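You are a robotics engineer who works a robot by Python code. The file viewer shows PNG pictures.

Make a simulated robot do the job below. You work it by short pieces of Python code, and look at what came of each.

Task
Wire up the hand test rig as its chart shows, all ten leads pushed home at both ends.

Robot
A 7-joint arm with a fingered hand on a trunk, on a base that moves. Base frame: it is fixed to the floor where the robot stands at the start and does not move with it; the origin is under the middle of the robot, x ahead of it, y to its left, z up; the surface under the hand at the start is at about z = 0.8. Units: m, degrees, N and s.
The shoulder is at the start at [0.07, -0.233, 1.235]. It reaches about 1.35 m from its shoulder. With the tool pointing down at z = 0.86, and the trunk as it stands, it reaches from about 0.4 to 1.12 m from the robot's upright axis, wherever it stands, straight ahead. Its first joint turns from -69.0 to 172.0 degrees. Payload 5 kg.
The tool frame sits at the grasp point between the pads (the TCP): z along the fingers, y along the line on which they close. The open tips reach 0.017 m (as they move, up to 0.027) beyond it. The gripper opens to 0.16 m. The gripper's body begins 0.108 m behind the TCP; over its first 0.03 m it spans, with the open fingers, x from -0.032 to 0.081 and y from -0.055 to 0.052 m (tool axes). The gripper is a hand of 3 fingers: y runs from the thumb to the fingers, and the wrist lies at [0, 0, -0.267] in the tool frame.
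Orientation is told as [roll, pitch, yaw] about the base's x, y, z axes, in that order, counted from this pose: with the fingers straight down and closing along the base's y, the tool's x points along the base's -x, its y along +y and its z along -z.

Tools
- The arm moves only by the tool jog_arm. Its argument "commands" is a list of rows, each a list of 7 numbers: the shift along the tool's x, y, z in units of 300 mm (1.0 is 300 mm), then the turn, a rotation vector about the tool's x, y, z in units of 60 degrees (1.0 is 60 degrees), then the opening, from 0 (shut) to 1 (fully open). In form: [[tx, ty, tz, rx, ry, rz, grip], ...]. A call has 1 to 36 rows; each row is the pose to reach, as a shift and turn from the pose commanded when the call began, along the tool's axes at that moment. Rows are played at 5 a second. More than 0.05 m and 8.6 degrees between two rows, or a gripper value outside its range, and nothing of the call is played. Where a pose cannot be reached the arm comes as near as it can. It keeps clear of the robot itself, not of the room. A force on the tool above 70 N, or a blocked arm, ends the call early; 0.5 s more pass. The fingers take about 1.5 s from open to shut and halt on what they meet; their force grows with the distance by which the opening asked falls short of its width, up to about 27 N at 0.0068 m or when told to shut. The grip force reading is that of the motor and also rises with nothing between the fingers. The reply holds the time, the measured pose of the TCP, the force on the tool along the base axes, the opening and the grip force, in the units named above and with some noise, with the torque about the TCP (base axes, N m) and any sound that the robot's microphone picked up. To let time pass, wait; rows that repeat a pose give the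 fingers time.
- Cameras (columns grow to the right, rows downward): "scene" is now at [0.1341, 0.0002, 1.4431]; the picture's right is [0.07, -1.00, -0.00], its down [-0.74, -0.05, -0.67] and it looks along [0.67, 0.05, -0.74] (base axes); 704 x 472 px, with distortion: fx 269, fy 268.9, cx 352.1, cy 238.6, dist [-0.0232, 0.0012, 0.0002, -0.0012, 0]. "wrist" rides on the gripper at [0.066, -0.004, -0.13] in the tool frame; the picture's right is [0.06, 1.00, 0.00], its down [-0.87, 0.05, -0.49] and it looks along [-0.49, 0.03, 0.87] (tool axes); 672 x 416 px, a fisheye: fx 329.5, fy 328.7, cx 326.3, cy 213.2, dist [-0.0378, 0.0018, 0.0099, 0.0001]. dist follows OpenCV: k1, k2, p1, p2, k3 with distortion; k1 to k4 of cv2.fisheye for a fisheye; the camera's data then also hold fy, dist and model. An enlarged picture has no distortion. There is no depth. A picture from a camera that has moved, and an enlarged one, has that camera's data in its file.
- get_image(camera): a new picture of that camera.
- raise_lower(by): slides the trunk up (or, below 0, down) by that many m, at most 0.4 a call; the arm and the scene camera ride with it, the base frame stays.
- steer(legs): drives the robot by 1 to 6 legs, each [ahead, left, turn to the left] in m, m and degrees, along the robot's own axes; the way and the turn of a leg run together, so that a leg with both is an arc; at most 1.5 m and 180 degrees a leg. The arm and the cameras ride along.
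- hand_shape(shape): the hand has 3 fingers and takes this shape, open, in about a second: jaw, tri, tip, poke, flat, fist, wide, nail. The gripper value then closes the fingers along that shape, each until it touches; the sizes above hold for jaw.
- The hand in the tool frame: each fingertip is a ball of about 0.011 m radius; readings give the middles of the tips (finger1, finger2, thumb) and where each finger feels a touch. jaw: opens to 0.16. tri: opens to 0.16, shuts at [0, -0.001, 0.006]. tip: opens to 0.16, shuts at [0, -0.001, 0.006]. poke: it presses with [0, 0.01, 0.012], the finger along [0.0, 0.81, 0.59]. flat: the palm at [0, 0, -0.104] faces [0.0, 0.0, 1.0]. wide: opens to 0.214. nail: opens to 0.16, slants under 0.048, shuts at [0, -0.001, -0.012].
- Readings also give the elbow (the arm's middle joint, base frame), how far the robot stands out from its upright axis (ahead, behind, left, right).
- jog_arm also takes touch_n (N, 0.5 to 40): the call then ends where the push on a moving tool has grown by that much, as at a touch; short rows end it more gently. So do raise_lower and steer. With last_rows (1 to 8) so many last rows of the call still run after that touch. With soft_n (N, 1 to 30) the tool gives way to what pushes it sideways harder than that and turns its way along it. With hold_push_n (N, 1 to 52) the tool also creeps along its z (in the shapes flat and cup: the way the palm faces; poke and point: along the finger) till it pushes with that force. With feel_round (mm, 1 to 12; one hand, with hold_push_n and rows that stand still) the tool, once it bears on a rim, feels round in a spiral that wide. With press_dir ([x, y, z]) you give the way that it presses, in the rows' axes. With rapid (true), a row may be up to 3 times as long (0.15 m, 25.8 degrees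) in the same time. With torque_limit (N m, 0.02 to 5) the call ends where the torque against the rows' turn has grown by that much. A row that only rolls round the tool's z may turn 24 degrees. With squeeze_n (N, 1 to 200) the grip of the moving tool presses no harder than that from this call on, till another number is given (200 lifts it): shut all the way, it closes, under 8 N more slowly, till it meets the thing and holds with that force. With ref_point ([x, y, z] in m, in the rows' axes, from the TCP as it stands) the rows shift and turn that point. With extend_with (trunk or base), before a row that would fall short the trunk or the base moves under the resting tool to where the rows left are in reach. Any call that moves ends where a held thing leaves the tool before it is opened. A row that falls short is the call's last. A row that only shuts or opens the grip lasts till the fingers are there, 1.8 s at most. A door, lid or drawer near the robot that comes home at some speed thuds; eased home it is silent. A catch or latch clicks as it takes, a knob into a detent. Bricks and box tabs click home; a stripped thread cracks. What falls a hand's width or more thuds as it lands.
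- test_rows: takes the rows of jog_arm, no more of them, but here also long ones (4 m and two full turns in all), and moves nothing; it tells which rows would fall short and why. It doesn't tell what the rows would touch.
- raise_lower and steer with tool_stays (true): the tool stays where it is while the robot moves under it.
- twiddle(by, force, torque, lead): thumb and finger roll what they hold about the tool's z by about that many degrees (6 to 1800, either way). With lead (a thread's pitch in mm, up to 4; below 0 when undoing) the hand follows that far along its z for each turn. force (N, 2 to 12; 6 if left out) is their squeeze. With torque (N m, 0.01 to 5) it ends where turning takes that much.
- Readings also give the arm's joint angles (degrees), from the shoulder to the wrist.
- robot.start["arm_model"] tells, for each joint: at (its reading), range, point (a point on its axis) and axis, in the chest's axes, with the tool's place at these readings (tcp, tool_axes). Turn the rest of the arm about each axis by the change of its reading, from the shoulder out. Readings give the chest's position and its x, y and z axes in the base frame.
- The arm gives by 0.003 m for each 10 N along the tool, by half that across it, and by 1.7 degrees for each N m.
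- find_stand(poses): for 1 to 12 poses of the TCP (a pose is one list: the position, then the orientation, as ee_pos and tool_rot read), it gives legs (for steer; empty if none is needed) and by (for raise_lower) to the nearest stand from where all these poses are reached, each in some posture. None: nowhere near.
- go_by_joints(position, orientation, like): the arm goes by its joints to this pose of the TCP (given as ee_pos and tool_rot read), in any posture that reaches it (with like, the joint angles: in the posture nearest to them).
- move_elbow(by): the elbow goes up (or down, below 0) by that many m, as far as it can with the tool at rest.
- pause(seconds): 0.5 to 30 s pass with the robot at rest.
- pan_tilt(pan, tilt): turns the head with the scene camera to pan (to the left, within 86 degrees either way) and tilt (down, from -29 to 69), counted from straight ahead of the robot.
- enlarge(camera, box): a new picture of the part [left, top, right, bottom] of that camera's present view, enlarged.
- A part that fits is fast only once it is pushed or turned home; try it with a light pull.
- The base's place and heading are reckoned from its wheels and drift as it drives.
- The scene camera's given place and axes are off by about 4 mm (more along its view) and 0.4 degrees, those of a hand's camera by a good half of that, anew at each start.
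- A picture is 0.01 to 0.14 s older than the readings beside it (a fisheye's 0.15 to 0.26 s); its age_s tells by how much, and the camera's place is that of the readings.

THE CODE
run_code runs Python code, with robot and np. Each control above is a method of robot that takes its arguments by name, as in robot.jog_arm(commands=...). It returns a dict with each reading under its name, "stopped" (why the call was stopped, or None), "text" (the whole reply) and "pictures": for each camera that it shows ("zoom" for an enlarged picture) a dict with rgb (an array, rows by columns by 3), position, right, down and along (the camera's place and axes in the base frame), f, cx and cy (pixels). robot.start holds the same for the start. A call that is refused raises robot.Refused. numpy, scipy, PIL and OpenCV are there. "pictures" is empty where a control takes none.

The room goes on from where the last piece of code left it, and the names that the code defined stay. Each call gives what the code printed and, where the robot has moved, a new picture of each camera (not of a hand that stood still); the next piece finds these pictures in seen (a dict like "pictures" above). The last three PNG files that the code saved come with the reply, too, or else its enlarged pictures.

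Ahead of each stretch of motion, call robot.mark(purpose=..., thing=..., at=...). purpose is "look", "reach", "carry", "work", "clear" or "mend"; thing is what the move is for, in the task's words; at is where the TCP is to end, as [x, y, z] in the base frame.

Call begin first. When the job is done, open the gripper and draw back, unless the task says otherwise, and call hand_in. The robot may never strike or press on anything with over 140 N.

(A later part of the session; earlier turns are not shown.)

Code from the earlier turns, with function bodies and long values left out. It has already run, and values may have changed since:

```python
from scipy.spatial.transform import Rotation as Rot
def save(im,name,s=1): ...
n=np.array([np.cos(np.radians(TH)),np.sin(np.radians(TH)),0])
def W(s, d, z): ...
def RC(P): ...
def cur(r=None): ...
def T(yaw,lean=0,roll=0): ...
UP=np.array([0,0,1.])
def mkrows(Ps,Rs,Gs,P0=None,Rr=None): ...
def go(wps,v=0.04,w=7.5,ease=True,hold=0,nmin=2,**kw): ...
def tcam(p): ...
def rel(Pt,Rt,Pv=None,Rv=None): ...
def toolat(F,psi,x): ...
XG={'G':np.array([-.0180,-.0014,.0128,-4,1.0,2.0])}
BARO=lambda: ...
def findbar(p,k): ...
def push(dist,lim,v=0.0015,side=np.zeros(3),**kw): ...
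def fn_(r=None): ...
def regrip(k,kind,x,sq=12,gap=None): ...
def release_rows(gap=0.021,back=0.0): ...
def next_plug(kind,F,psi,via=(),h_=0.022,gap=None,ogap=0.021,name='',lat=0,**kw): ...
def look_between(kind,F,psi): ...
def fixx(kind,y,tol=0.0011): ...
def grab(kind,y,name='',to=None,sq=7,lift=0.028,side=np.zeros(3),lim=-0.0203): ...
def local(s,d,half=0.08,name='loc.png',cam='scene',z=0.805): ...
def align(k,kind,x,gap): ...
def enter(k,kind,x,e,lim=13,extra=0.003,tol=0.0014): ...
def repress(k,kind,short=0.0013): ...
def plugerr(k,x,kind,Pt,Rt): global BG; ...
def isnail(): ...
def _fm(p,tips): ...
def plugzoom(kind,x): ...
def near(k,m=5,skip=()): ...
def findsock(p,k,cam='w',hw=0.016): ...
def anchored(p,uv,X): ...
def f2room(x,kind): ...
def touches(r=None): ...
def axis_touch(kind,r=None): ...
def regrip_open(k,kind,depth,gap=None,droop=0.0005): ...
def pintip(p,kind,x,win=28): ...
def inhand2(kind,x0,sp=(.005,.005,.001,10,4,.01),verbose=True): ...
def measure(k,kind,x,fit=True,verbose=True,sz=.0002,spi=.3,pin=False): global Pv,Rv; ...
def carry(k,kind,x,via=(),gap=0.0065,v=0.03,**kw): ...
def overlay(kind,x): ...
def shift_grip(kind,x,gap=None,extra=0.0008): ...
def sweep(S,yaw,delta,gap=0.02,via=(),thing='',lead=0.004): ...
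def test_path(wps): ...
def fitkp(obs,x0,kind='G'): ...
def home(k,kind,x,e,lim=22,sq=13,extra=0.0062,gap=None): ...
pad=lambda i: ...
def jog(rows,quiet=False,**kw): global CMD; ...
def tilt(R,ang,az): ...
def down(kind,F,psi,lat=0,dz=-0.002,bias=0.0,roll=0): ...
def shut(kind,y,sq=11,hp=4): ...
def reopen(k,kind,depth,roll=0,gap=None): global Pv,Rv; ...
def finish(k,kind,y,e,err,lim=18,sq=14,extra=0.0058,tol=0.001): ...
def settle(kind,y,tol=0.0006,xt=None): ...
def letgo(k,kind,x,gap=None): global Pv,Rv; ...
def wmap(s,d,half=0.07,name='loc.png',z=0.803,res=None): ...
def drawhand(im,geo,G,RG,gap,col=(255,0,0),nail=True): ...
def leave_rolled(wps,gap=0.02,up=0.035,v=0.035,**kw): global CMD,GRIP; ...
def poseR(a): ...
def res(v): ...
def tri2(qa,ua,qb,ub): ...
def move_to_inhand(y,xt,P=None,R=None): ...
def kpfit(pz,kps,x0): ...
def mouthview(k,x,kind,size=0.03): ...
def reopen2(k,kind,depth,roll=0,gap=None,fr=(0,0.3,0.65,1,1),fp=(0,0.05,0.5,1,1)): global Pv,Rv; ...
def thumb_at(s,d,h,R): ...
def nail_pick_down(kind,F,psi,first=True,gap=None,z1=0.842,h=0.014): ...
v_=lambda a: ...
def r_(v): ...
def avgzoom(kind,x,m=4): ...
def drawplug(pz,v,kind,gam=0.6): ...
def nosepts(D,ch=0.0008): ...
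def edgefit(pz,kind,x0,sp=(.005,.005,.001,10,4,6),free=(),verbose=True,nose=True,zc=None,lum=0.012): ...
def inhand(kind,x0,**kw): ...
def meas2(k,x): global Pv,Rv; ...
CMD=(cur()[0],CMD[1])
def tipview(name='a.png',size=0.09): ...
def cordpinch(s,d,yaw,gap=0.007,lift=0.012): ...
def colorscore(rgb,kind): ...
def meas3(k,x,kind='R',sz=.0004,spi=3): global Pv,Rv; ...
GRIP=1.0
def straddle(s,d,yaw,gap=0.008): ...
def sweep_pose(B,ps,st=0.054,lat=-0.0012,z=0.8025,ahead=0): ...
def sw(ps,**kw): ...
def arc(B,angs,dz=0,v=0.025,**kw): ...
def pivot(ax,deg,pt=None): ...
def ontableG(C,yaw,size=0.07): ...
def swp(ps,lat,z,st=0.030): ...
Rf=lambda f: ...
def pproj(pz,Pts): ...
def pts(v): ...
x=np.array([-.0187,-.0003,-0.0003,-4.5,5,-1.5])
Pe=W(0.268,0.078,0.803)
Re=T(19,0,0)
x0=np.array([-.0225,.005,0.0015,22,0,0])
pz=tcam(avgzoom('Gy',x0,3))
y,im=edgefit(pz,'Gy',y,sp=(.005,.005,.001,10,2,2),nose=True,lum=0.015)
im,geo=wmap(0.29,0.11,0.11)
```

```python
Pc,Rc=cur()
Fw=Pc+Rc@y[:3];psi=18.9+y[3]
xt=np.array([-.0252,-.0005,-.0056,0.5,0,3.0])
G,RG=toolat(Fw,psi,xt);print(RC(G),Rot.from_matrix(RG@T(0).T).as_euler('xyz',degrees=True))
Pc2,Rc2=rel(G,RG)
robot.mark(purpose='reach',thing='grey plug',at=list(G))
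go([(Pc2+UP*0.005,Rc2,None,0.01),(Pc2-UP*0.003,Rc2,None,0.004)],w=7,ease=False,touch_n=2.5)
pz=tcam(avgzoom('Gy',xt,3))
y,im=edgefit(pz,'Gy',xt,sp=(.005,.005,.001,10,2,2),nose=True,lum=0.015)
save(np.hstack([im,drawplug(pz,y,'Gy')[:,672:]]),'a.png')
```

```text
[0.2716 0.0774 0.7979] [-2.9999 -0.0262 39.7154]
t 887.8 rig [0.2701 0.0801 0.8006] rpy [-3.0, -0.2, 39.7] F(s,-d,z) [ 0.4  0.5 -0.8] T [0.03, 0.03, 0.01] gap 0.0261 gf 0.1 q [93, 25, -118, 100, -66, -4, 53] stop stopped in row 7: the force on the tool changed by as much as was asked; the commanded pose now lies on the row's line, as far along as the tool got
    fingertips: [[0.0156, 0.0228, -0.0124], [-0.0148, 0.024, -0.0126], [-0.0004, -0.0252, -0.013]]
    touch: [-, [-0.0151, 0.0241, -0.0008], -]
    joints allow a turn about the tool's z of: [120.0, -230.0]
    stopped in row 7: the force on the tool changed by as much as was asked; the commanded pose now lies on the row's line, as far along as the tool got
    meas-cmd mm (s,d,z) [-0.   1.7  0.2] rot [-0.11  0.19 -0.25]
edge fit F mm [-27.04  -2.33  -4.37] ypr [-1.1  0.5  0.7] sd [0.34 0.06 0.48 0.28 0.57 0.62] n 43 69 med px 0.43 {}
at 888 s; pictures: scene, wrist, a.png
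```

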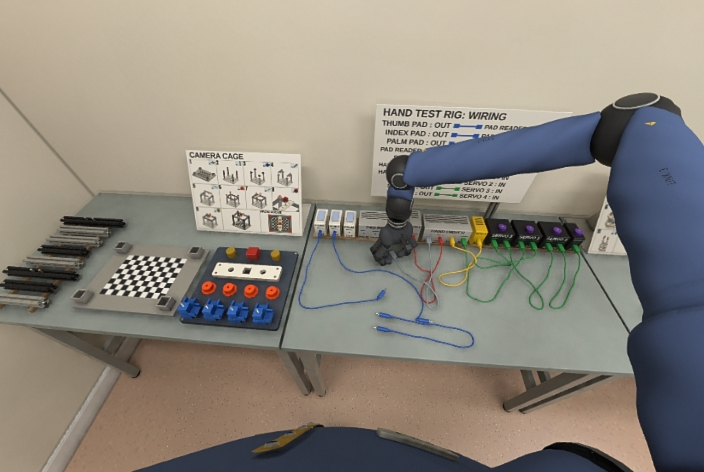

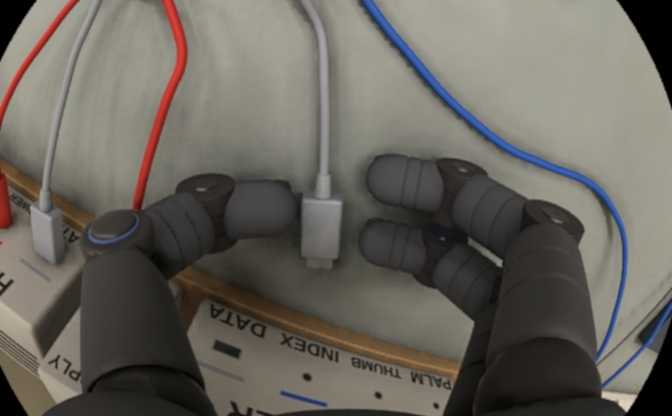

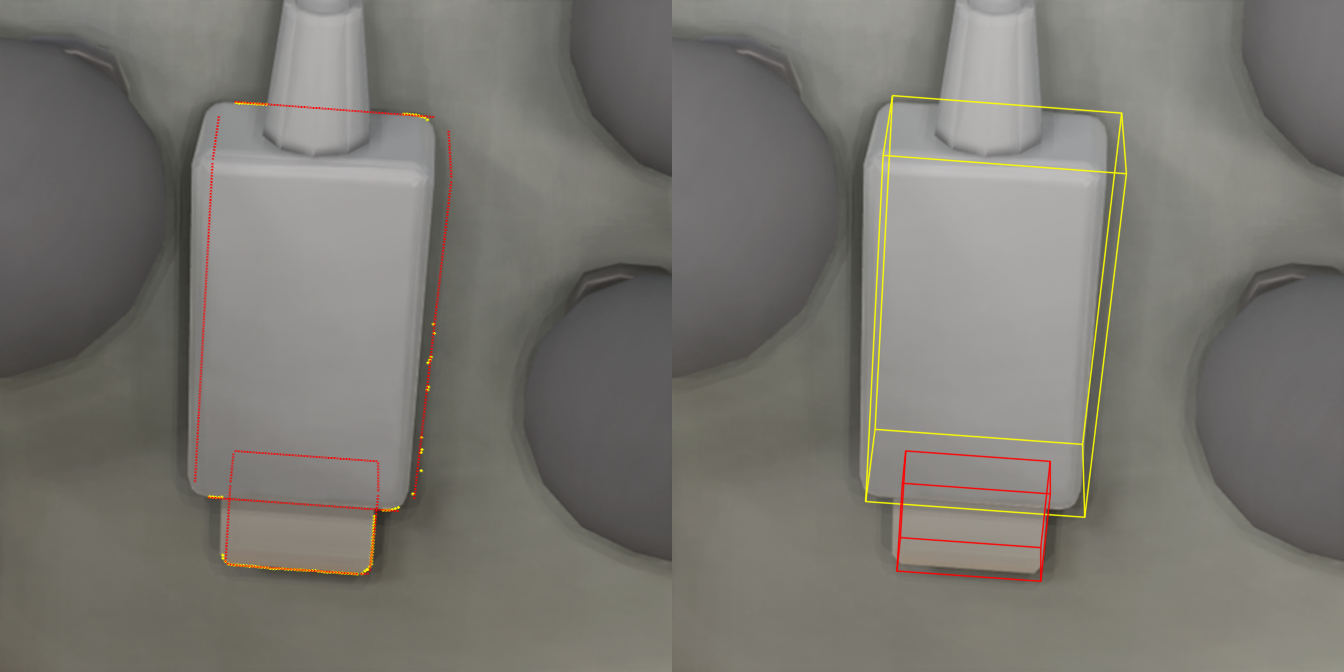

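```python
x0=y+np.array([0,-.001,0,1.5,0,2.3])
y,im=edgefit(pz,'Gy',x0,sp=(.005,.005,.001,10,1,1),nose=True,lum=0.015)
R=CMD[1];ecur=R.T@(cur()[0]-CMD[0]);print((ecur*1000).round(1))
d=np.array([y[0]+ecur[0]+(y[2]+0.0055)*0.0-(-0.0255),y[1]+0.001,0]);print(d)
jog(mkrows([CMD[0]+R@d]*2,[R]*2,[GRIP]*2),quiet=True)
jog(mkrows([CMD[0]]*2,[CMD[1]]*2,[0,0]),squeeze_n=9,hold_push_n=5)
x0=np.array([-.0252,-.002,-.0052,-5,0,3])
pz=tcam(avgzoom('Gy',x0,3))
y,im=edgefit(pz,'Gy',x0,sp=(.005,.005,.001,10,2,3),nose=True,lum=0.015)
save(np.hstack([im,drawplug(pz,y,'Gy')[:,672:]]),'a.png')
```

```text
edge fit F mm [-26.19  -2.71  -5.58] ypr [0.6 1.8 2.9] sd [0.1  0.04 0.13 0.08 0.2  0.4 ] n 278 85 med px 0.25 {}
[ 1.5  0.7 -0.3]
[ 0.0009 -0.0017  0.    ]
t 890.5 rig [0.2729 0.0798 0.7985] rpy [-2.9, -0.1, 39.8] F(s,-d,z) [-0.2 -0.4  3.7] T [0.01, 0.03, 0.01] gap 0.0083 gf 8.9 q [93, 25, -118, 100, -66, -4, 52] stop None
    mean force: [-0.31, 0.43, 5.21]
    fingertips: [[0.015, 0.0083, -0.0121], [-0.0144, 0.0161, -0.0125], [-0.0009, -0.0187, -0.0135]]
    touch: [[0.0117, 0.0015, -0.0061], [-0.0143, 0.0112, -0.0081], [0.0, -0.0097, -0.0113]]
    joints allow a turn about the tool's z of: [120.0, -230.0]
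    meas-cmd mm (s,d,z) [0. 0. 0.] rot [0. 0. 0.]
edge fit F mm [-22.81  -2.07  -5.25] ypr [-3.7 -0.   0.8] sd [0.82 0.09 0.98 0.45 1.98 2.33] n 21 30 med px 1.76 {}
at 891 s; pictures: scene, wrist, a.png
```

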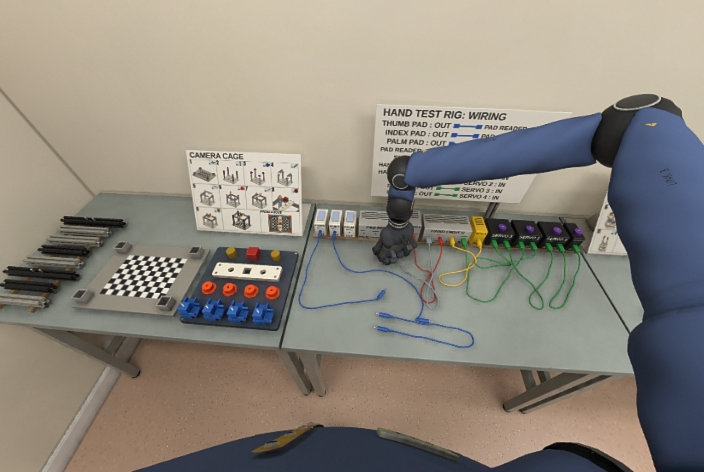

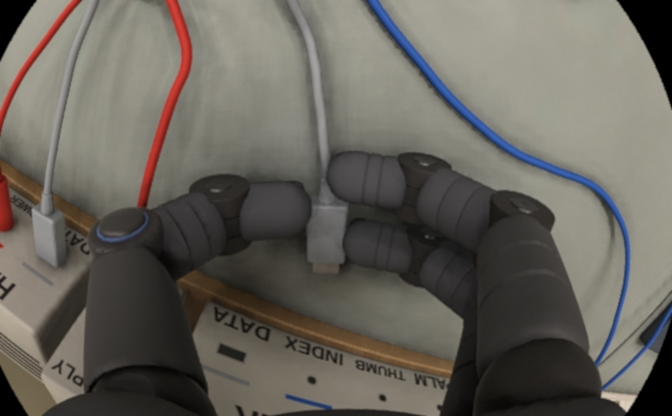

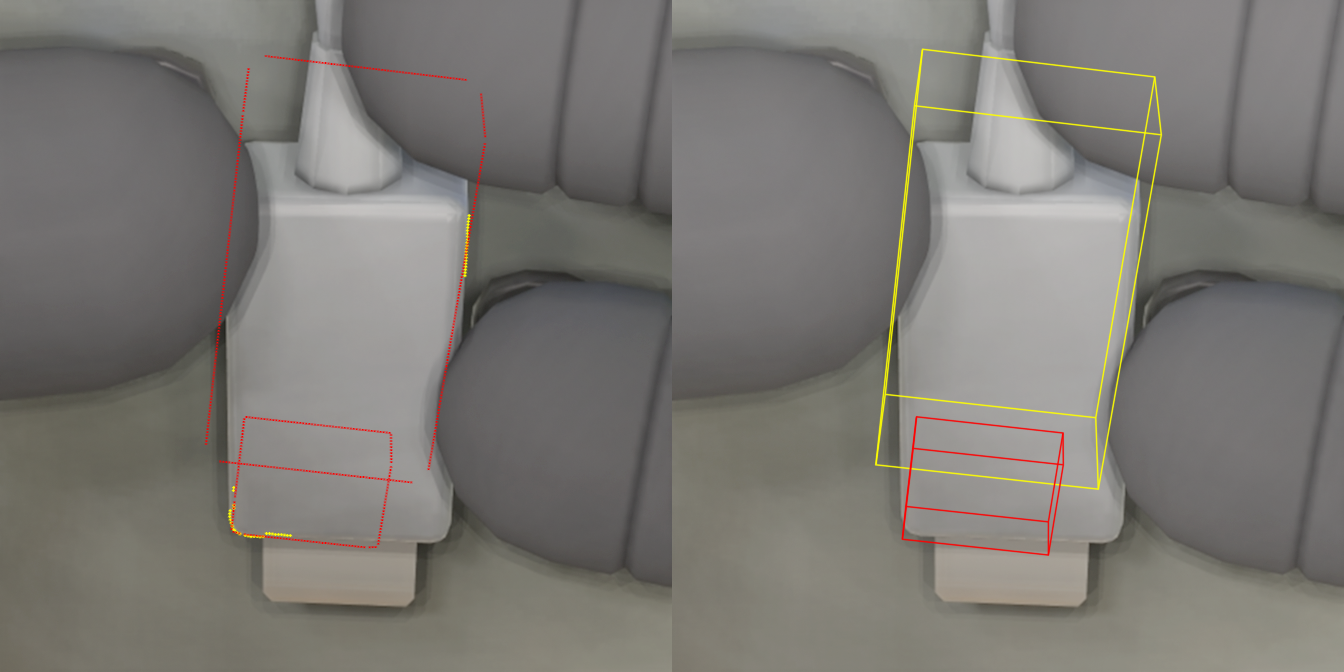

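```python
x0=np.array([-.0305,-.0002,-.0055,2,0,3])
pz=tcam(avgzoom('Gy',x0,3))
y,im=edgefit(pz,'Gy',x0,sp=(.005,.005,.001,10,2,3),nose=True,lum=0.015)
y,im=edgefit(pz,'Gy',y,sp=(.005,.005,.001,10,2,3),nose=True,lum=0.015)
save(np.hstack([im,drawplug(pz,y,'Gy')[:,672:]]),'a.png')
```

```text
edge fit F mm [-27.94   0.04  -6.77] ypr [2.1 1.1 1.8] sd [0.29 0.06 0.38 0.18 0.44 0.64] n 89 85 med px 0.51 {}
edge fit F mm [-27.6    0.09  -7.24] ypr [2.3 1.6 1.8] sd [0.26 0.05 0.34 0.17 0.42 0.67] n 89 85 med px 0.25 {}
at 891 s; pictures: a.png
```

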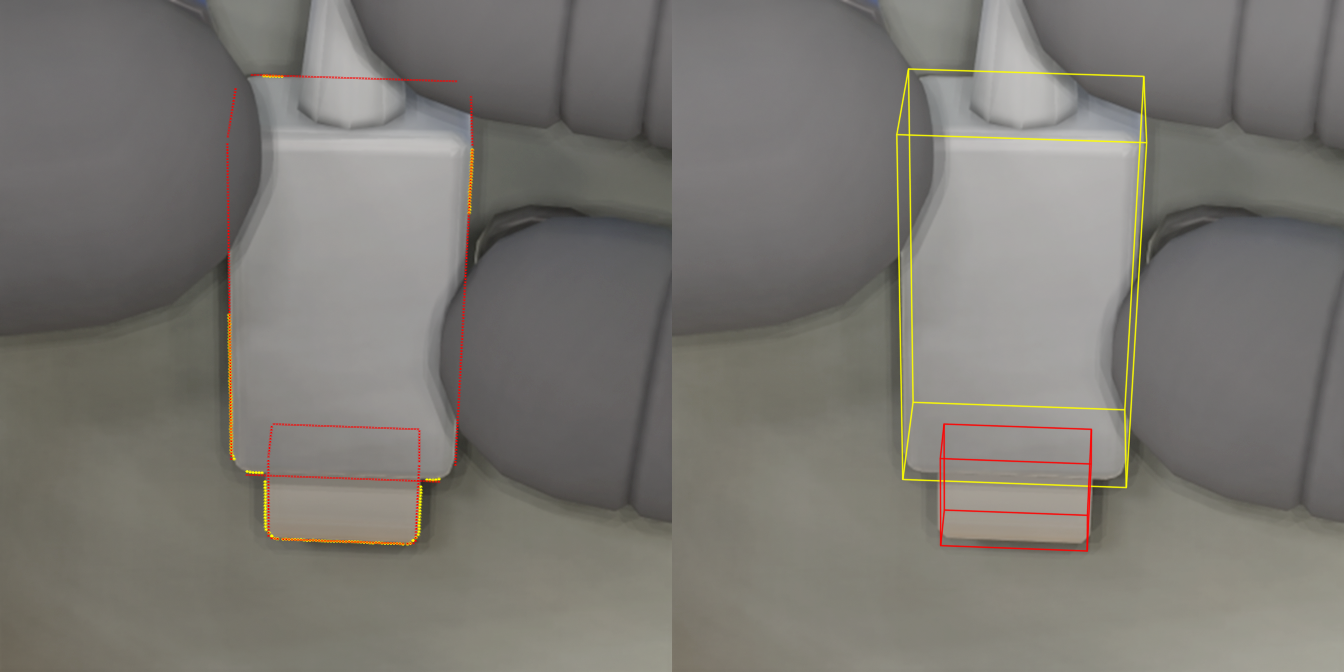

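```python
robot.mark(purpose='carry',thing='grey lead plug to socket rdata',at=list(W(0.287,0.04,0.835)))
go([(CMD[0]+UP*0.010,CMD[1],None)],v=0.015,hold=1)
pz=tcam(avgzoom('Gy',y,3))
y1,im=edgefit(pz,'Gy',y,sp=(.005,.005,.001,10,4,5),nose=True,lum=0.015)
y1,im=edgefit(pz,'Gy',y1,sp=(.005,.005,.001,10,4,5),nose=True,lum=0.015)
save(np.hstack([im,drawplug(pz,y1,'Gy')[:,672:]]),'a.png')
```

```text
t 891.3 rig [0.2726 0.0784 0.8069] rpy [-3.0, -0.3, 39.7] F(s,-d,z) [ 1.  -0.3 -0.8] T [0.0, -0.01, 0.03] gap 0.0069 gf 8.4 q [93, 25, -118, 101, -66, -4, 52] stop None
    fingertips: [[0.015, 0.0083, -0.0121], [-0.0144, 0.0161, -0.0125], [0.0003, -0.018, -0.0138]]
    touch: [[0.0089, 0.0013, -0.0042], [-0.0166, 0.0093, -0.0046], [0.0002, -0.0091, -0.0047]]
    joints allow a turn about the tool's z of: [120.0, -230.0]
    meas-cmd mm (s,d,z) [-0.3 -1.4 -1.6] rot [ 0.05 -0.22 -0.1 ]
edge fit F mm [-26.74  -0.44  -3.35] ypr [  1.4   8.5 -11.1] sd [0.33 0.03 0.45 0.18 0.53 0.65] n 69 76 med px 0.42 {}
edge fit F mm [-27.45  -0.44  -2.39] ypr [  1.1   7.7 -12.1] sd [0.27 0.03 0.37 0.15 0.42 0.57] n 71 75 med px 0.25 {}
at 892 s; pictures: scene, wrist, a.png
```

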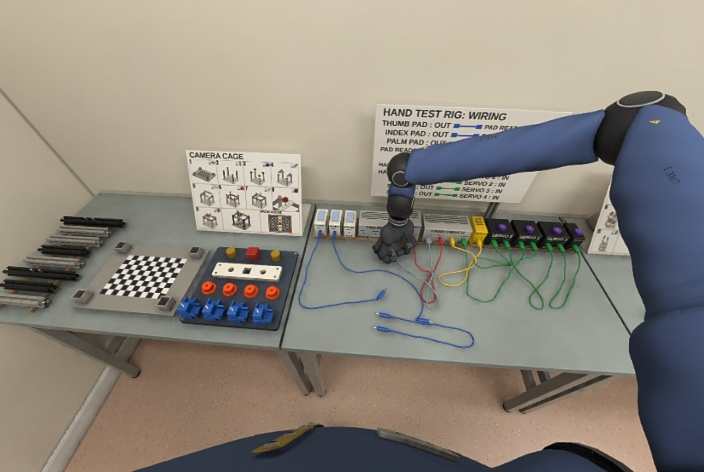

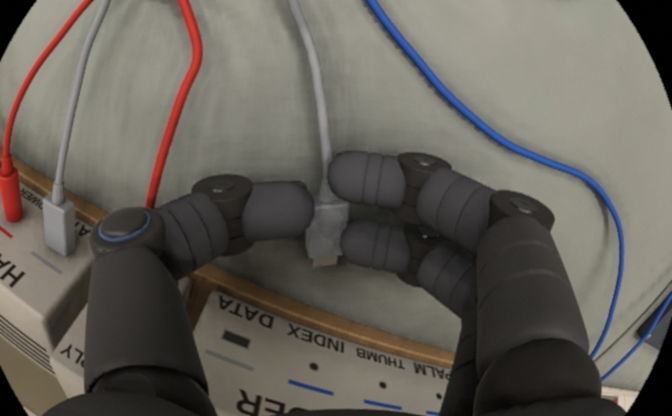

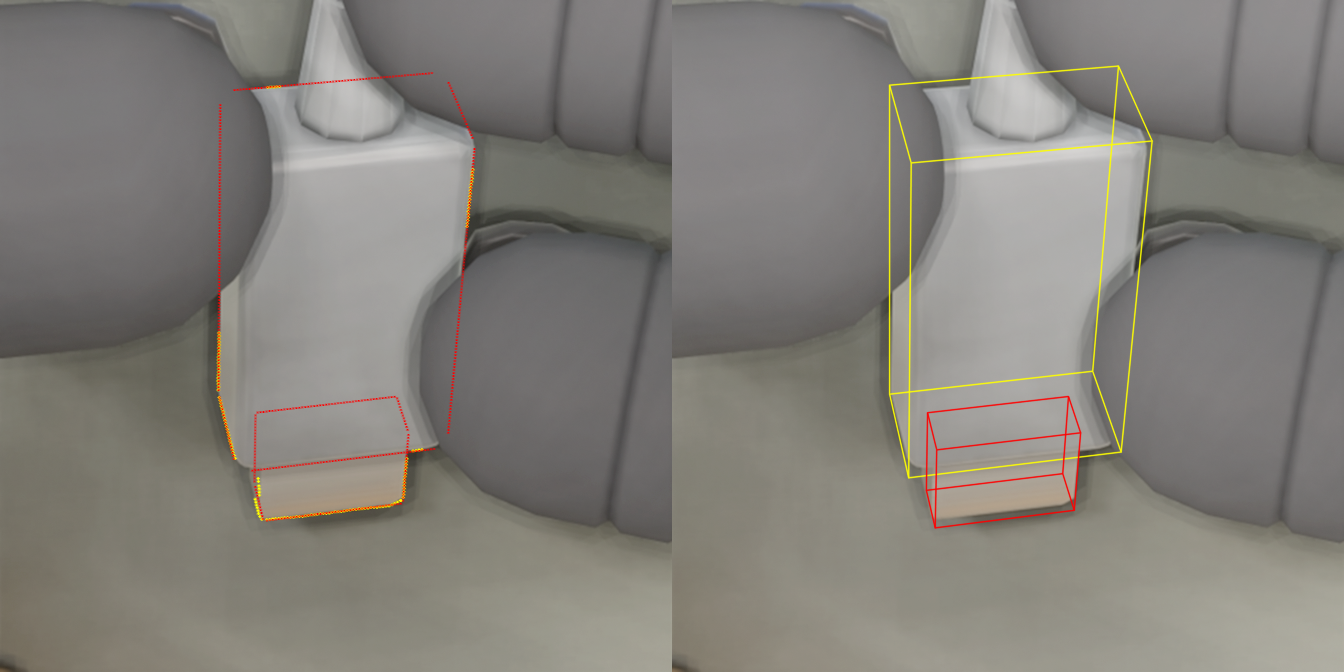

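```python
robot.mark(purpose='mend',thing='grey plug, new grip',at=list(CMD[0]-UP*0.008))
R=CMD[1];a=R@np.array([-1,0,0.])
R2=Rot.from_rotvec(a*np.radians(-1.8)).as_matrix()@R
P0=CMD[0]-UP*0.005
jog(mkrows([P0,P0,P0,P0+a*0.0035+UP*0.001],[R,R,R,R2],[0,0.024/.16,0.024/.16,0.024/.16]))
x0=np.array([-.0245,0,-.002,3,0,4.5])
pz=tcam(avgzoom('Gy',x0,3))
y,im=edgefit(pz,'Gy',x0,sp=(.005,.005,.001,10,2,2),nose=True,lum=0.015)
y,im=edgefit(pz,'Gy',y,sp=(.005,.005,.001,10,2,2),nose=True,lum=0.015)
save(np.hstack([im,drawplug(pz,y,'Gy')[:,672:]]),'a.png')
```

```text
t 894.6 rig [0.2718 0.0754 0.8031] rpy [-4.7, 0.0, 39.8] F(s,-d,z) [-1.4  0.1 -0.6] T [-0.04, -0.02, 0.03] gap 0.0224 gf 0.0 q [93, 24, -118, 100, -67, -5, 53] stop None
    fingertips: [[0.0153, 0.0226, -0.0121], [-0.0154, 0.0228, -0.0107], [0.0006, -0.0252, -0.0127]]
    joints allow a turn about the tool's z of: [120.0, -230.0]
    meas-cmd mm (s,d,z) [ 0.2 -1.2 -1.4] rot [-0.06  0.08 -0.  ]
edge fit F mm [-25.85   0.98  -1.9 ] ypr [3.7 1.  4.9] sd [0.18 0.03 0.26 0.08 0.36 0.42] n 278 85 med px 0.24 {}
edge fit F mm [-25.85   0.98  -1.9 ] ypr [3.7 1.  4.9] sd [0.18 0.03 0.26 0.08 0.36 0.42] n 278 85 med px 0.24 {}
at 895 s; pictures: scene, wrist, a.png
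```

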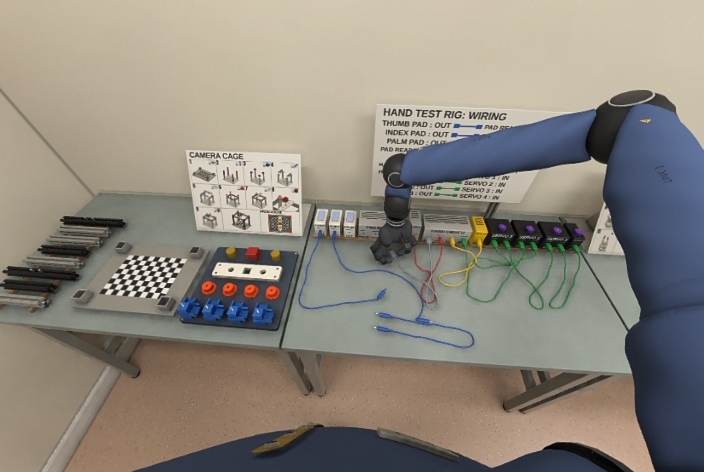

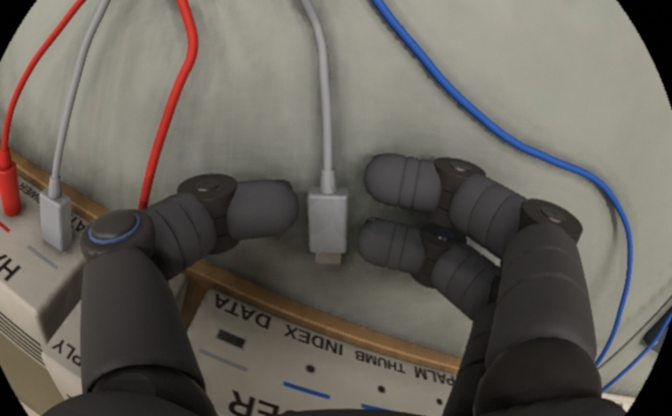

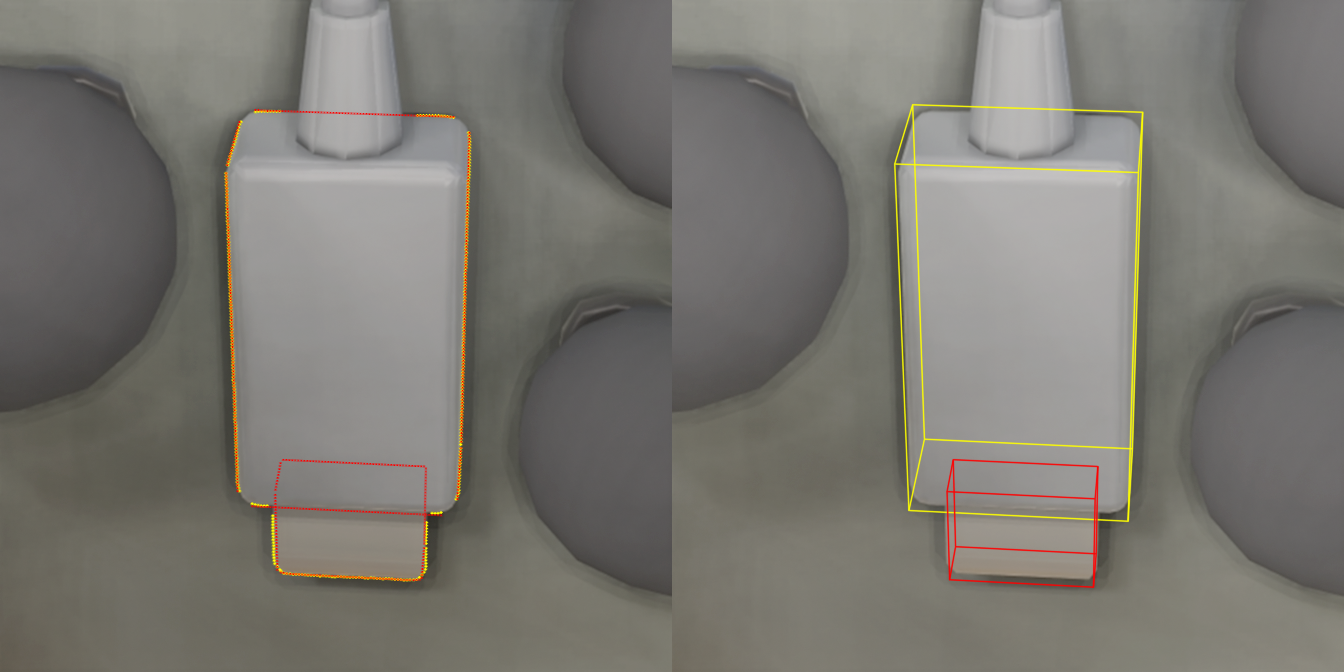

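```python
xt=np.array([-.0236,-.0015,y[2],-3.0,y[4],y[5]])
P_,R_=move_to_inhand(y,xt)
go([(P_-UP*0.0005,R_,None,0.006),(P_-UP*0.007,R_,None,0.004)],w=7,ease=False,touch_n=2.5)
x0=xt.copy();x0[2]=-0.005
pz=tcam(avgzoom('Gy',x0,3))
y,im=edgefit(pz,'Gy',x0,sp=(.005,.005,.001,10,2,2),nose=True,lum=0.015)
y,im=edgefit(pz,'Gy',y,sp=(.005,.005,.001,10,2,2),nose=True,lum=0.015)
save(np.hstack([im,drawplug(pz,y,'Gy')[:,672:]]),'a.png')
```

```text
t 895.9 rig [0.2711 0.0727 0.8011] rpy [-4.7, 0.5, 46.5] F(s,-d,z) [-0.2 -0.3  0.1] T [0.0, -0.02, 0.01] gap 0.0226 gf 0.1 q [93, 24, -118, 100, -66, -5, 46] stop stopped in row 3: the force on the tool changed by as much as was asked; the commanded pose now lies on the row's line, as far along as the tool got
    fingertips: [[0.0153, 0.0226, -0.0121], [-0.0153, 0.023, -0.0117], [0.0006, -0.0252, -0.0127]]
    touch: [-, [-0.0146, 0.0228, -0.0012], -]
    joints allow a turn about the tool's z of: [130.0, -230.0]
    stopped in row 3: the force on the tool changed by as much as was asked; the commanded pose now lies on the row's line, as far along as the tool got
    meas-cmd mm (s,d,z) [ 0.2 -1.7  0. ] rot [-0.05  0.02  0.04]
edge fit F mm [-23.75  -1.19  -5.31] ypr [-3.   1.5  4.6] sd [0.09 0.04 0.13 0.08 0.21 0.44] n 284 86 med px 0.23 {}
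edge fit F mm [-23.74  -1.19  -5.32] ypr [-3.   1.5  4.6] sd [0.09 0.04 0.13 0.08 0.21 0.44] n 284 86 med px 0.23 {}
at 896 s; pictures: scene, wrist, a.png
```

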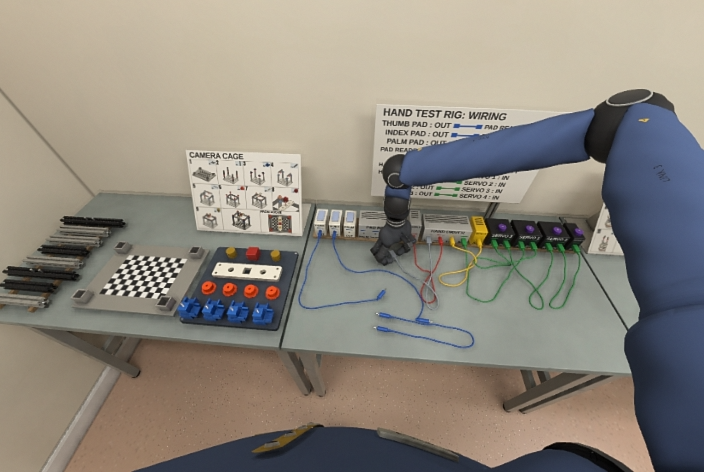

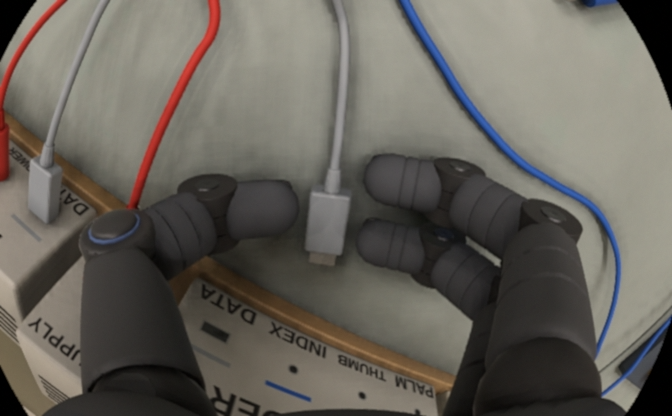

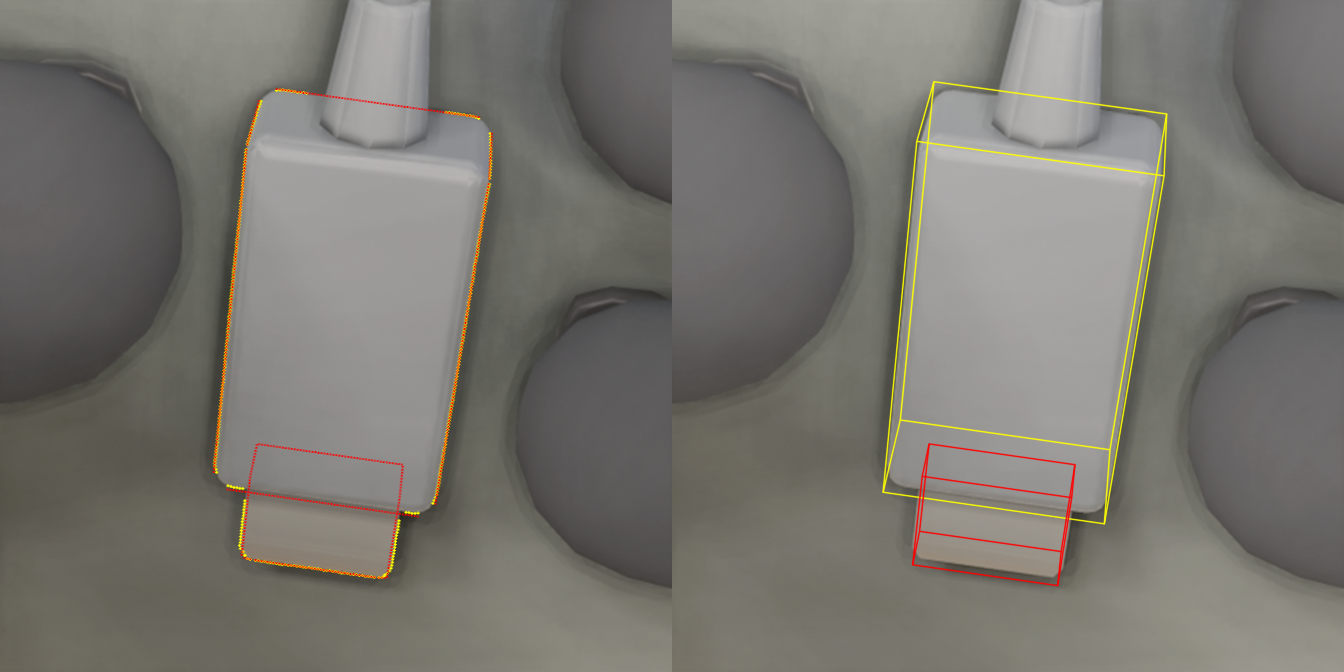

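```python
a=CMD[1]@np.array([-1,0,0.])
jog(mkrows([CMD[0]+a*0.0008]*2,[CMD[1]]*2,[0,0]),squeeze_n=9,hold_push_n=4)
x0=np.array([-.0246,-.002,-.0055,-5.5,1,4.5])
pz=tcam(avgzoom('Gy',x0,3))
y,im=edgefit(pz,'Gy',x0,sp=(.005,.005,.001,10,2,3),nose=True,lum=0.015)
y,im=edgefit(pz,'Gy',y,sp=(.005,.005,.001,10,2,3),nose=True,lum=0.015)
if -0.0262<y[0]<-0.022:
    robot.mark(purpose='carry',thing='grey lead plug to socket rdata',at=list(W(0.287,0.04,0.835)))
    go([(CMD[0]+UP*0.011,CMD[1],None)],v=0.015,hold=1)
    pz=tcam(avgzoom('Gy',y,3))
    y1,im=edgefit(pz,'Gy',y,sp=(.005,.005,.001,10,4,5),nose=True,lum=0.015)
    y1,im=edgefit(pz,'Gy',y1,sp=(.005,.005,.001,10,4,5),nose=True,lum=0.015)
    y=y1
save(np.hstack([im,drawplug(pz,y,'Gy')[:,672:]]),'a.png')
```

```text
t 897.6 rig [0.2708 0.0719 0.7994] rpy [-4.7, 0.4, 46.5] F(s,-d,z) [-0.9 -0.6  3.2] T [0.1, 0.02, 0.01] gap 0.0094 gf 8.3 q [93, 24, -118, 100, -66, -5, 46] stop None
    fingertips: [[0.0151, 0.0098, -0.0119], [-0.015, 0.0168, -0.0129], [-0.0001, -0.018, -0.0128]]
    touch: [[0.0129, 0.0032, -0.008], [-0.0153, 0.0116, -0.0076], [0.0002, -0.0088, -0.01]]
    joints allow a turn about the tool's z of: [130.0, -230.0]
    meas-cmd mm (s,d,z) [0. 0. 0.] rot [0. 0. 0.]
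edge fit F mm [-24.27  -0.53  -6.11] ypr [-0.6  0.1  3.2] sd [0.27 0.05 0.38 0.21 0.45 0.66] n 82 87 med px 0.28 {}
edge fit F mm [-23.88  -0.45  -6.67] ypr [-0.2  0.7  3.4] sd [0.27 0.06 0.38 0.21 0.46 0.7 ] n 83 88 med px 0.25 {}
t 898.5 rig [0.2714 0.0732 0.8075] rpy [-4.7, 0.5, 46.5] F(s,-d,z) [0.2 0.6 0.6] T [0.01, 0.01, -0.01] gap 0.0085 gf 9.1 q [94, 24, -118, 100, -67, -4, 46] stop None
    fingertips: [[0.0151, 0.0098, -0.0119], [-0.0155, 0.0167, -0.0116], [0.0003, -0.0176, -0.0147]]
    touch: [[0.012, 0.0028, -0.0037], [-0.0155, 0.009, -0.0096], [-0.0018, -0.0088, -0.0097]]
    joints allow a turn about the tool's z of: [130.0, -230.0]
    meas-cmd mm (s,d,z) [ 0.6  1.3 -2.9] rot [-0.07  0.07  0.  ]
edge fit F mm [-23.76  -0.22  -7.61] ypr [-0.4 -1.7 -5. ] sd [0.26 0.03 0.37 0.16 0.55 0.55] n 77 89 med px 0.26 {}
edge fit F mm [-23.69  -0.22  -7.71] ypr [-0.4 -1.6 -5.1] sd [0.26 0.03 0.37 0.16 0.54 0.55] n 77 89 med px 0.28 {}
at 899 s; pictures: scene, wrist, a.png
```

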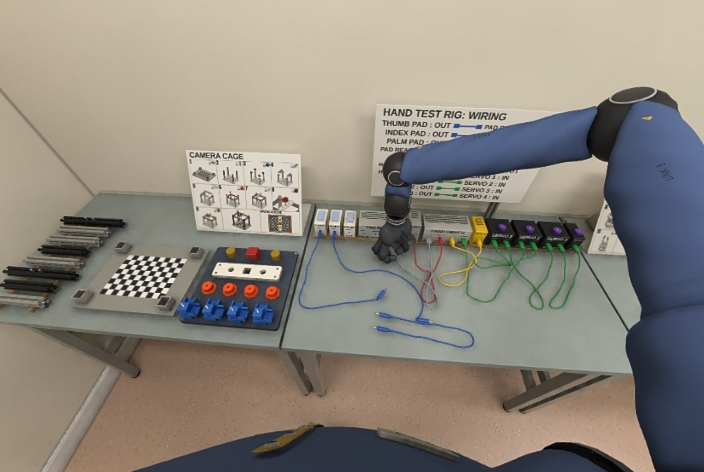

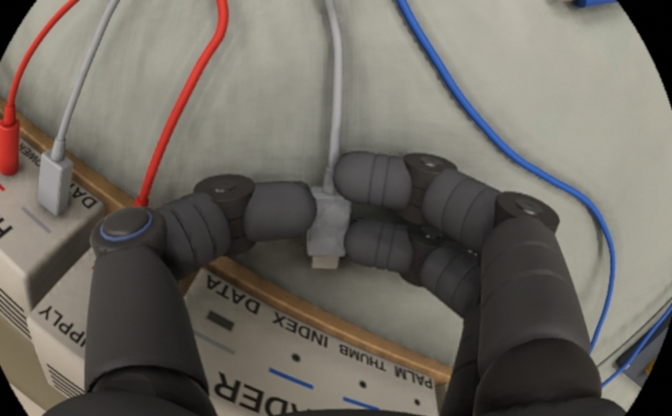

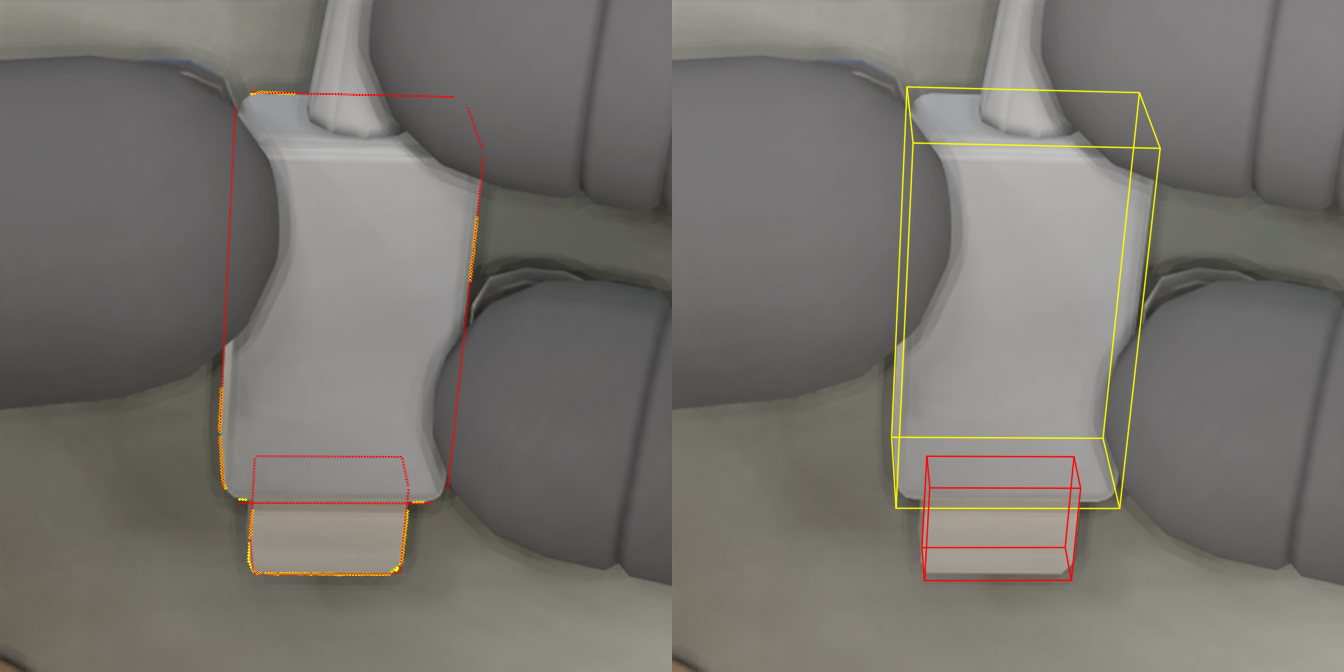

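```python
robot.mark(purpose='mend',thing='grey plug, new grip',at=list(CMD[0]-UP*0.008))
R=CMD[1];a=R@np.array([-1,0,0.])
R2=Rot.from_rotvec(a*np.radians(-3.6)).as_matrix()@R
P0=CMD[0]-UP*0.0055
jog(mkrows([P0,P0,P0],[R,R2,R2],[0,0.021/.16,0.021/.16]))
x0=np.array([-.0245,0,-.002,0,1,8.3])
pz=tcam(avgzoom('Gy',x0,3))
y,im=edgefit(pz,'Gy',x0,sp=(.005,.005,.001,10,2,2),nose=True,lum=0.015)
y,im=edgefit(pz,'Gy',y,sp=(.005,.005,.001,10,2,2),nose=True,lum=0.015)
save(np.hstack([im,drawplug(pz,y,'Gy')[:,672:]]),'a.png')
```

```text
t 899.6 rig [0.2708 0.0719 0.8025] rpy [-8.5, 0.5, 46.4] F(s,-d,z) [-0.8  0.8 -0.5] T [0.0, 0.02, -0.01] gap 0.0176 gf 0.0 q [94, 22, -119, 100, -69, -7, 49] stop None
    fingertips: [[0.0157, 0.0184, -0.0121], [-0.0158, 0.0216, -0.0116], [0.0003, -0.024, -0.0152]]
    joints allow a turn about the tool's z of: [120.0, -230.0]
    meas-cmd mm (s,d,z) [ 0.   0.  -2.4] rot [-0.21 -0.08 -0.1 ]
edge fit F mm [-24.8    0.95  -2.12] ypr [-0.4  0.7  9. ] sd [0.2  0.03 0.28 0.08 0.37 0.46] n 248 86 med px 0.25 {}
edge fit F mm [-24.82   0.95  -2.09] ypr [-0.4  0.6  9.1] sd [0.2  0.03 0.28 0.08 0.37 0.46] n 248 86 med px 0.25 {}
at 900 s; pictures: scene, wrist, a.png
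```

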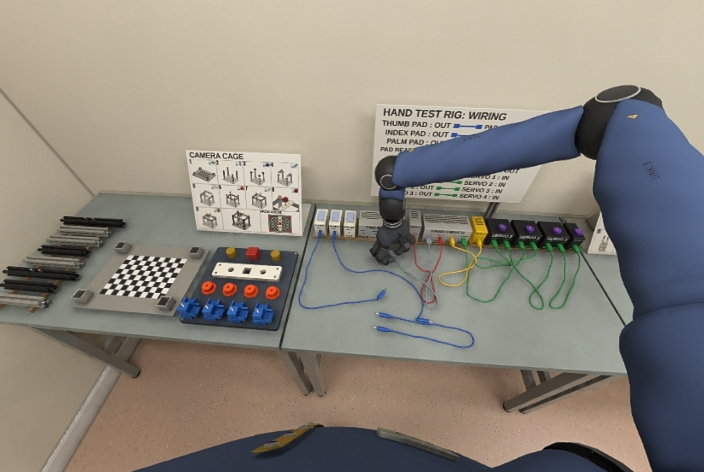

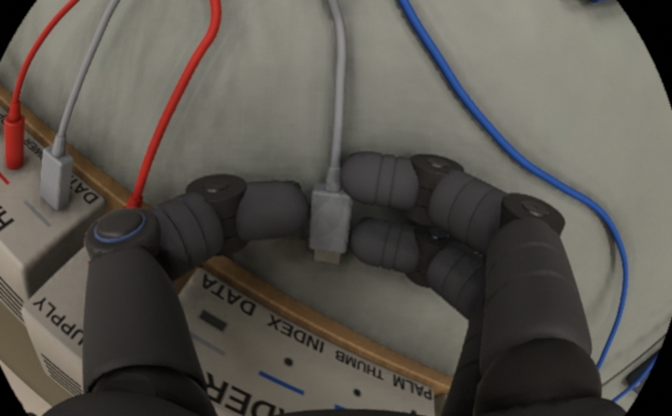

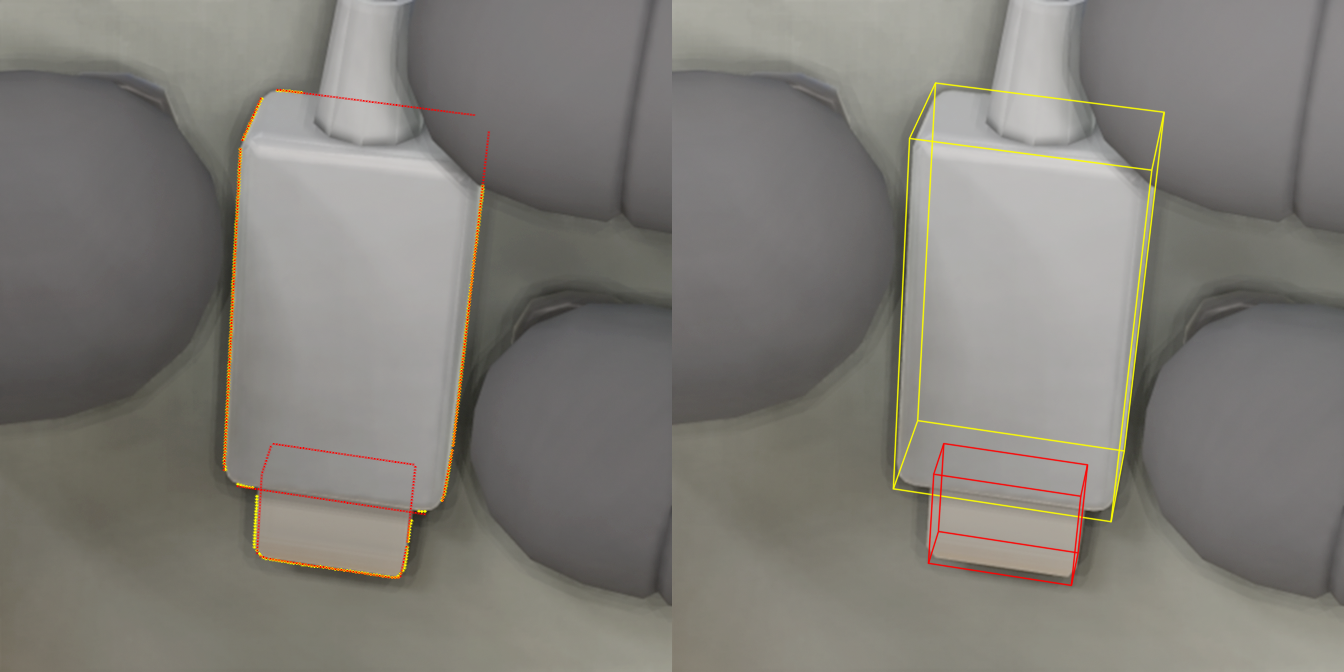

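```python
xt=np.array([-.0241,-.001,y[2],-2.5,y[4],y[5]-0.8])
P_,R_=move_to_inhand(y,xt)
go([(P_-UP*0.001,R_,None,0.005),(P_-UP*0.0065,R_,None,0.004)],w=7,ease=False,touch_n=1.8)
jog(mkrows([CMD[0]]*2,[CMD[1]]*2,[0,0]),squeeze_n=9,hold_push_n=2)
x0=np.array([-.0243,-.002,-.005,-3,1,7])
pz=tcam(avgzoom('Gy',x0,3))
y,im=edgefit(pz,'Gy',x0,sp=(.005,.005,.001,10,2,3),nose=True,lum=0.015)
y,im=edgefit(pz,'Gy',y,sp=(.005,.005,.001,10,2,3),nose=True,lum=0.015)
if -0.0262<y[0]<-0.022 and y[2]<-0.0035:
    robot.mark(purpose='carry',thing='grey lead plug to socket rdata',at=list(W(0.287,0.04,0.835)))
    go([(CMD[0]+UP*0.011,CMD[1],None)],v=0.015,hold=1)
    pz=tcam(avgzoom('Gy',y,3))
    y1,im=edgefit(pz,'Gy',y,sp=(.005,.005,.001,10,4,5),nose=True,lum=0.015)
    y1,im=edgefit(pz,'Gy',y1,sp=(.005,.005,.001,10,4,5),nose=True,lum=0.015)
    y=y1
save(np.hstack([im,drawplug(pz,y,'Gy')[:,672:]]),'a.png')
```

```text
t 900.6 rig [0.2687 0.0726 0.8026] rpy [-7.6, 0.7, 47.9] F(s,-d,z) [-0.6 -0.   0.7] T [0.01, -0.01, 0.0] gap 0.021 gf 0.1 q [93, 22, -119, 100, -68, -7, 47] stop stopped in row 2: the force on the tool changed by as much as was asked; the commanded pose now lies on the row's line, as far along as the tool got
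    fingertips: [[0.0145, 0.0214, -0.012], [-0.0147, 0.0211, -0.0117], [0.0003, -0.024, -0.0152]]
    joints allow a turn about the tool's z of: [130.0, -220.0]
    stopped in row 2: the force on the tool changed by as much as was asked; the commanded pose now lies on the row's line, as far along as the tool got
    meas-cmd mm (s,d,z) [-0.8  0.8  0. ] rot [-0.1  -0.07 -0.71]
t 902.3 rig [0.2693 0.073  0.801 ] rpy [-7.7, 0.7, 48.5] F(s,-d,z) [ 0.3 -0.2  2.2] T [-0.01, 0.01, -0.01] gap 0.0081 gf 8.6 q [93, 22, -119, 100, -68, -7, 46] stop None
    mean force: [-0.02, -0.06, 1.43]
    fingertips: [[0.0154, 0.0095, -0.012], [-0.0149, 0.0155, -0.0128], [-0.0004, -0.0184, -0.0129]]
    touch: [[0.01, 0.0036, -0.0036], [-0.0138, 0.0057, -0.0096], [-0.0006, -0.0102, -0.0073]]
    joints allow a turn about the tool's z of: [130.0, -220.0]
    meas-cmd mm (s,d,z) [0. 0. 0.] rot [0. 0. 0.]
edge fit F mm [-24.31  -2.12  -4.16] ypr [-3.6  0.7  8.4] sd [0.23 0.04 0.33 0.19 0.42 0.71] n 77 86 med px 0.44 {}
edge fit F mm [-24.4   -2.12  -4.03] ypr [-3.6  0.6  8.6] sd [0.23 0.04 0.32 0.19 0.42 0.71] n 76 86 med px 0.41 {}
t 903.4 rig [0.2707 0.0717 0.8126] rpy [-7.7, 0.7, 48.5] F(s,-d,z) [-0.8  0.1  0.7] T [-0.04, -0.01, 0.03] gap 0.0075 gf 8.6 q [94, 22, -119, 100, -69, -6, 46] stop None
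    fingertips: [[0.0154, 0.0095, -0.012], [-0.0149, 0.0155, -0.0128], [0.0004, -0.0179, -0.0146]]
    touch: [[0.0091, 0.0024, -0.002], [-0.0099, 0.0072, -0.0032], [-0.0028, -0.0097, -0.0042]]
    joints allow a turn about the tool's z of: [130.0, -220.0]
    meas-cmd mm (s,d,z) [ 1.5 -1.3  0.6] rot [ 0. -0.  0.]
edge fit F mm [-24.3   -2.    -2.67] ypr [-3.4  1.4 13.9] sd [0.22 0.05 0.32 0.19 0.49 0.79] n 65 84 med px 0.30 {}
edge fit F mm [-24.44  -1.98  -2.47] ypr [-3.4  1.2 14.3] sd [0.21 0.04 0.3  0.19 0.47 0.77] n 66 84 med px 0.29 {}
at 903 s; pictures: scene, wrist, a.png
```

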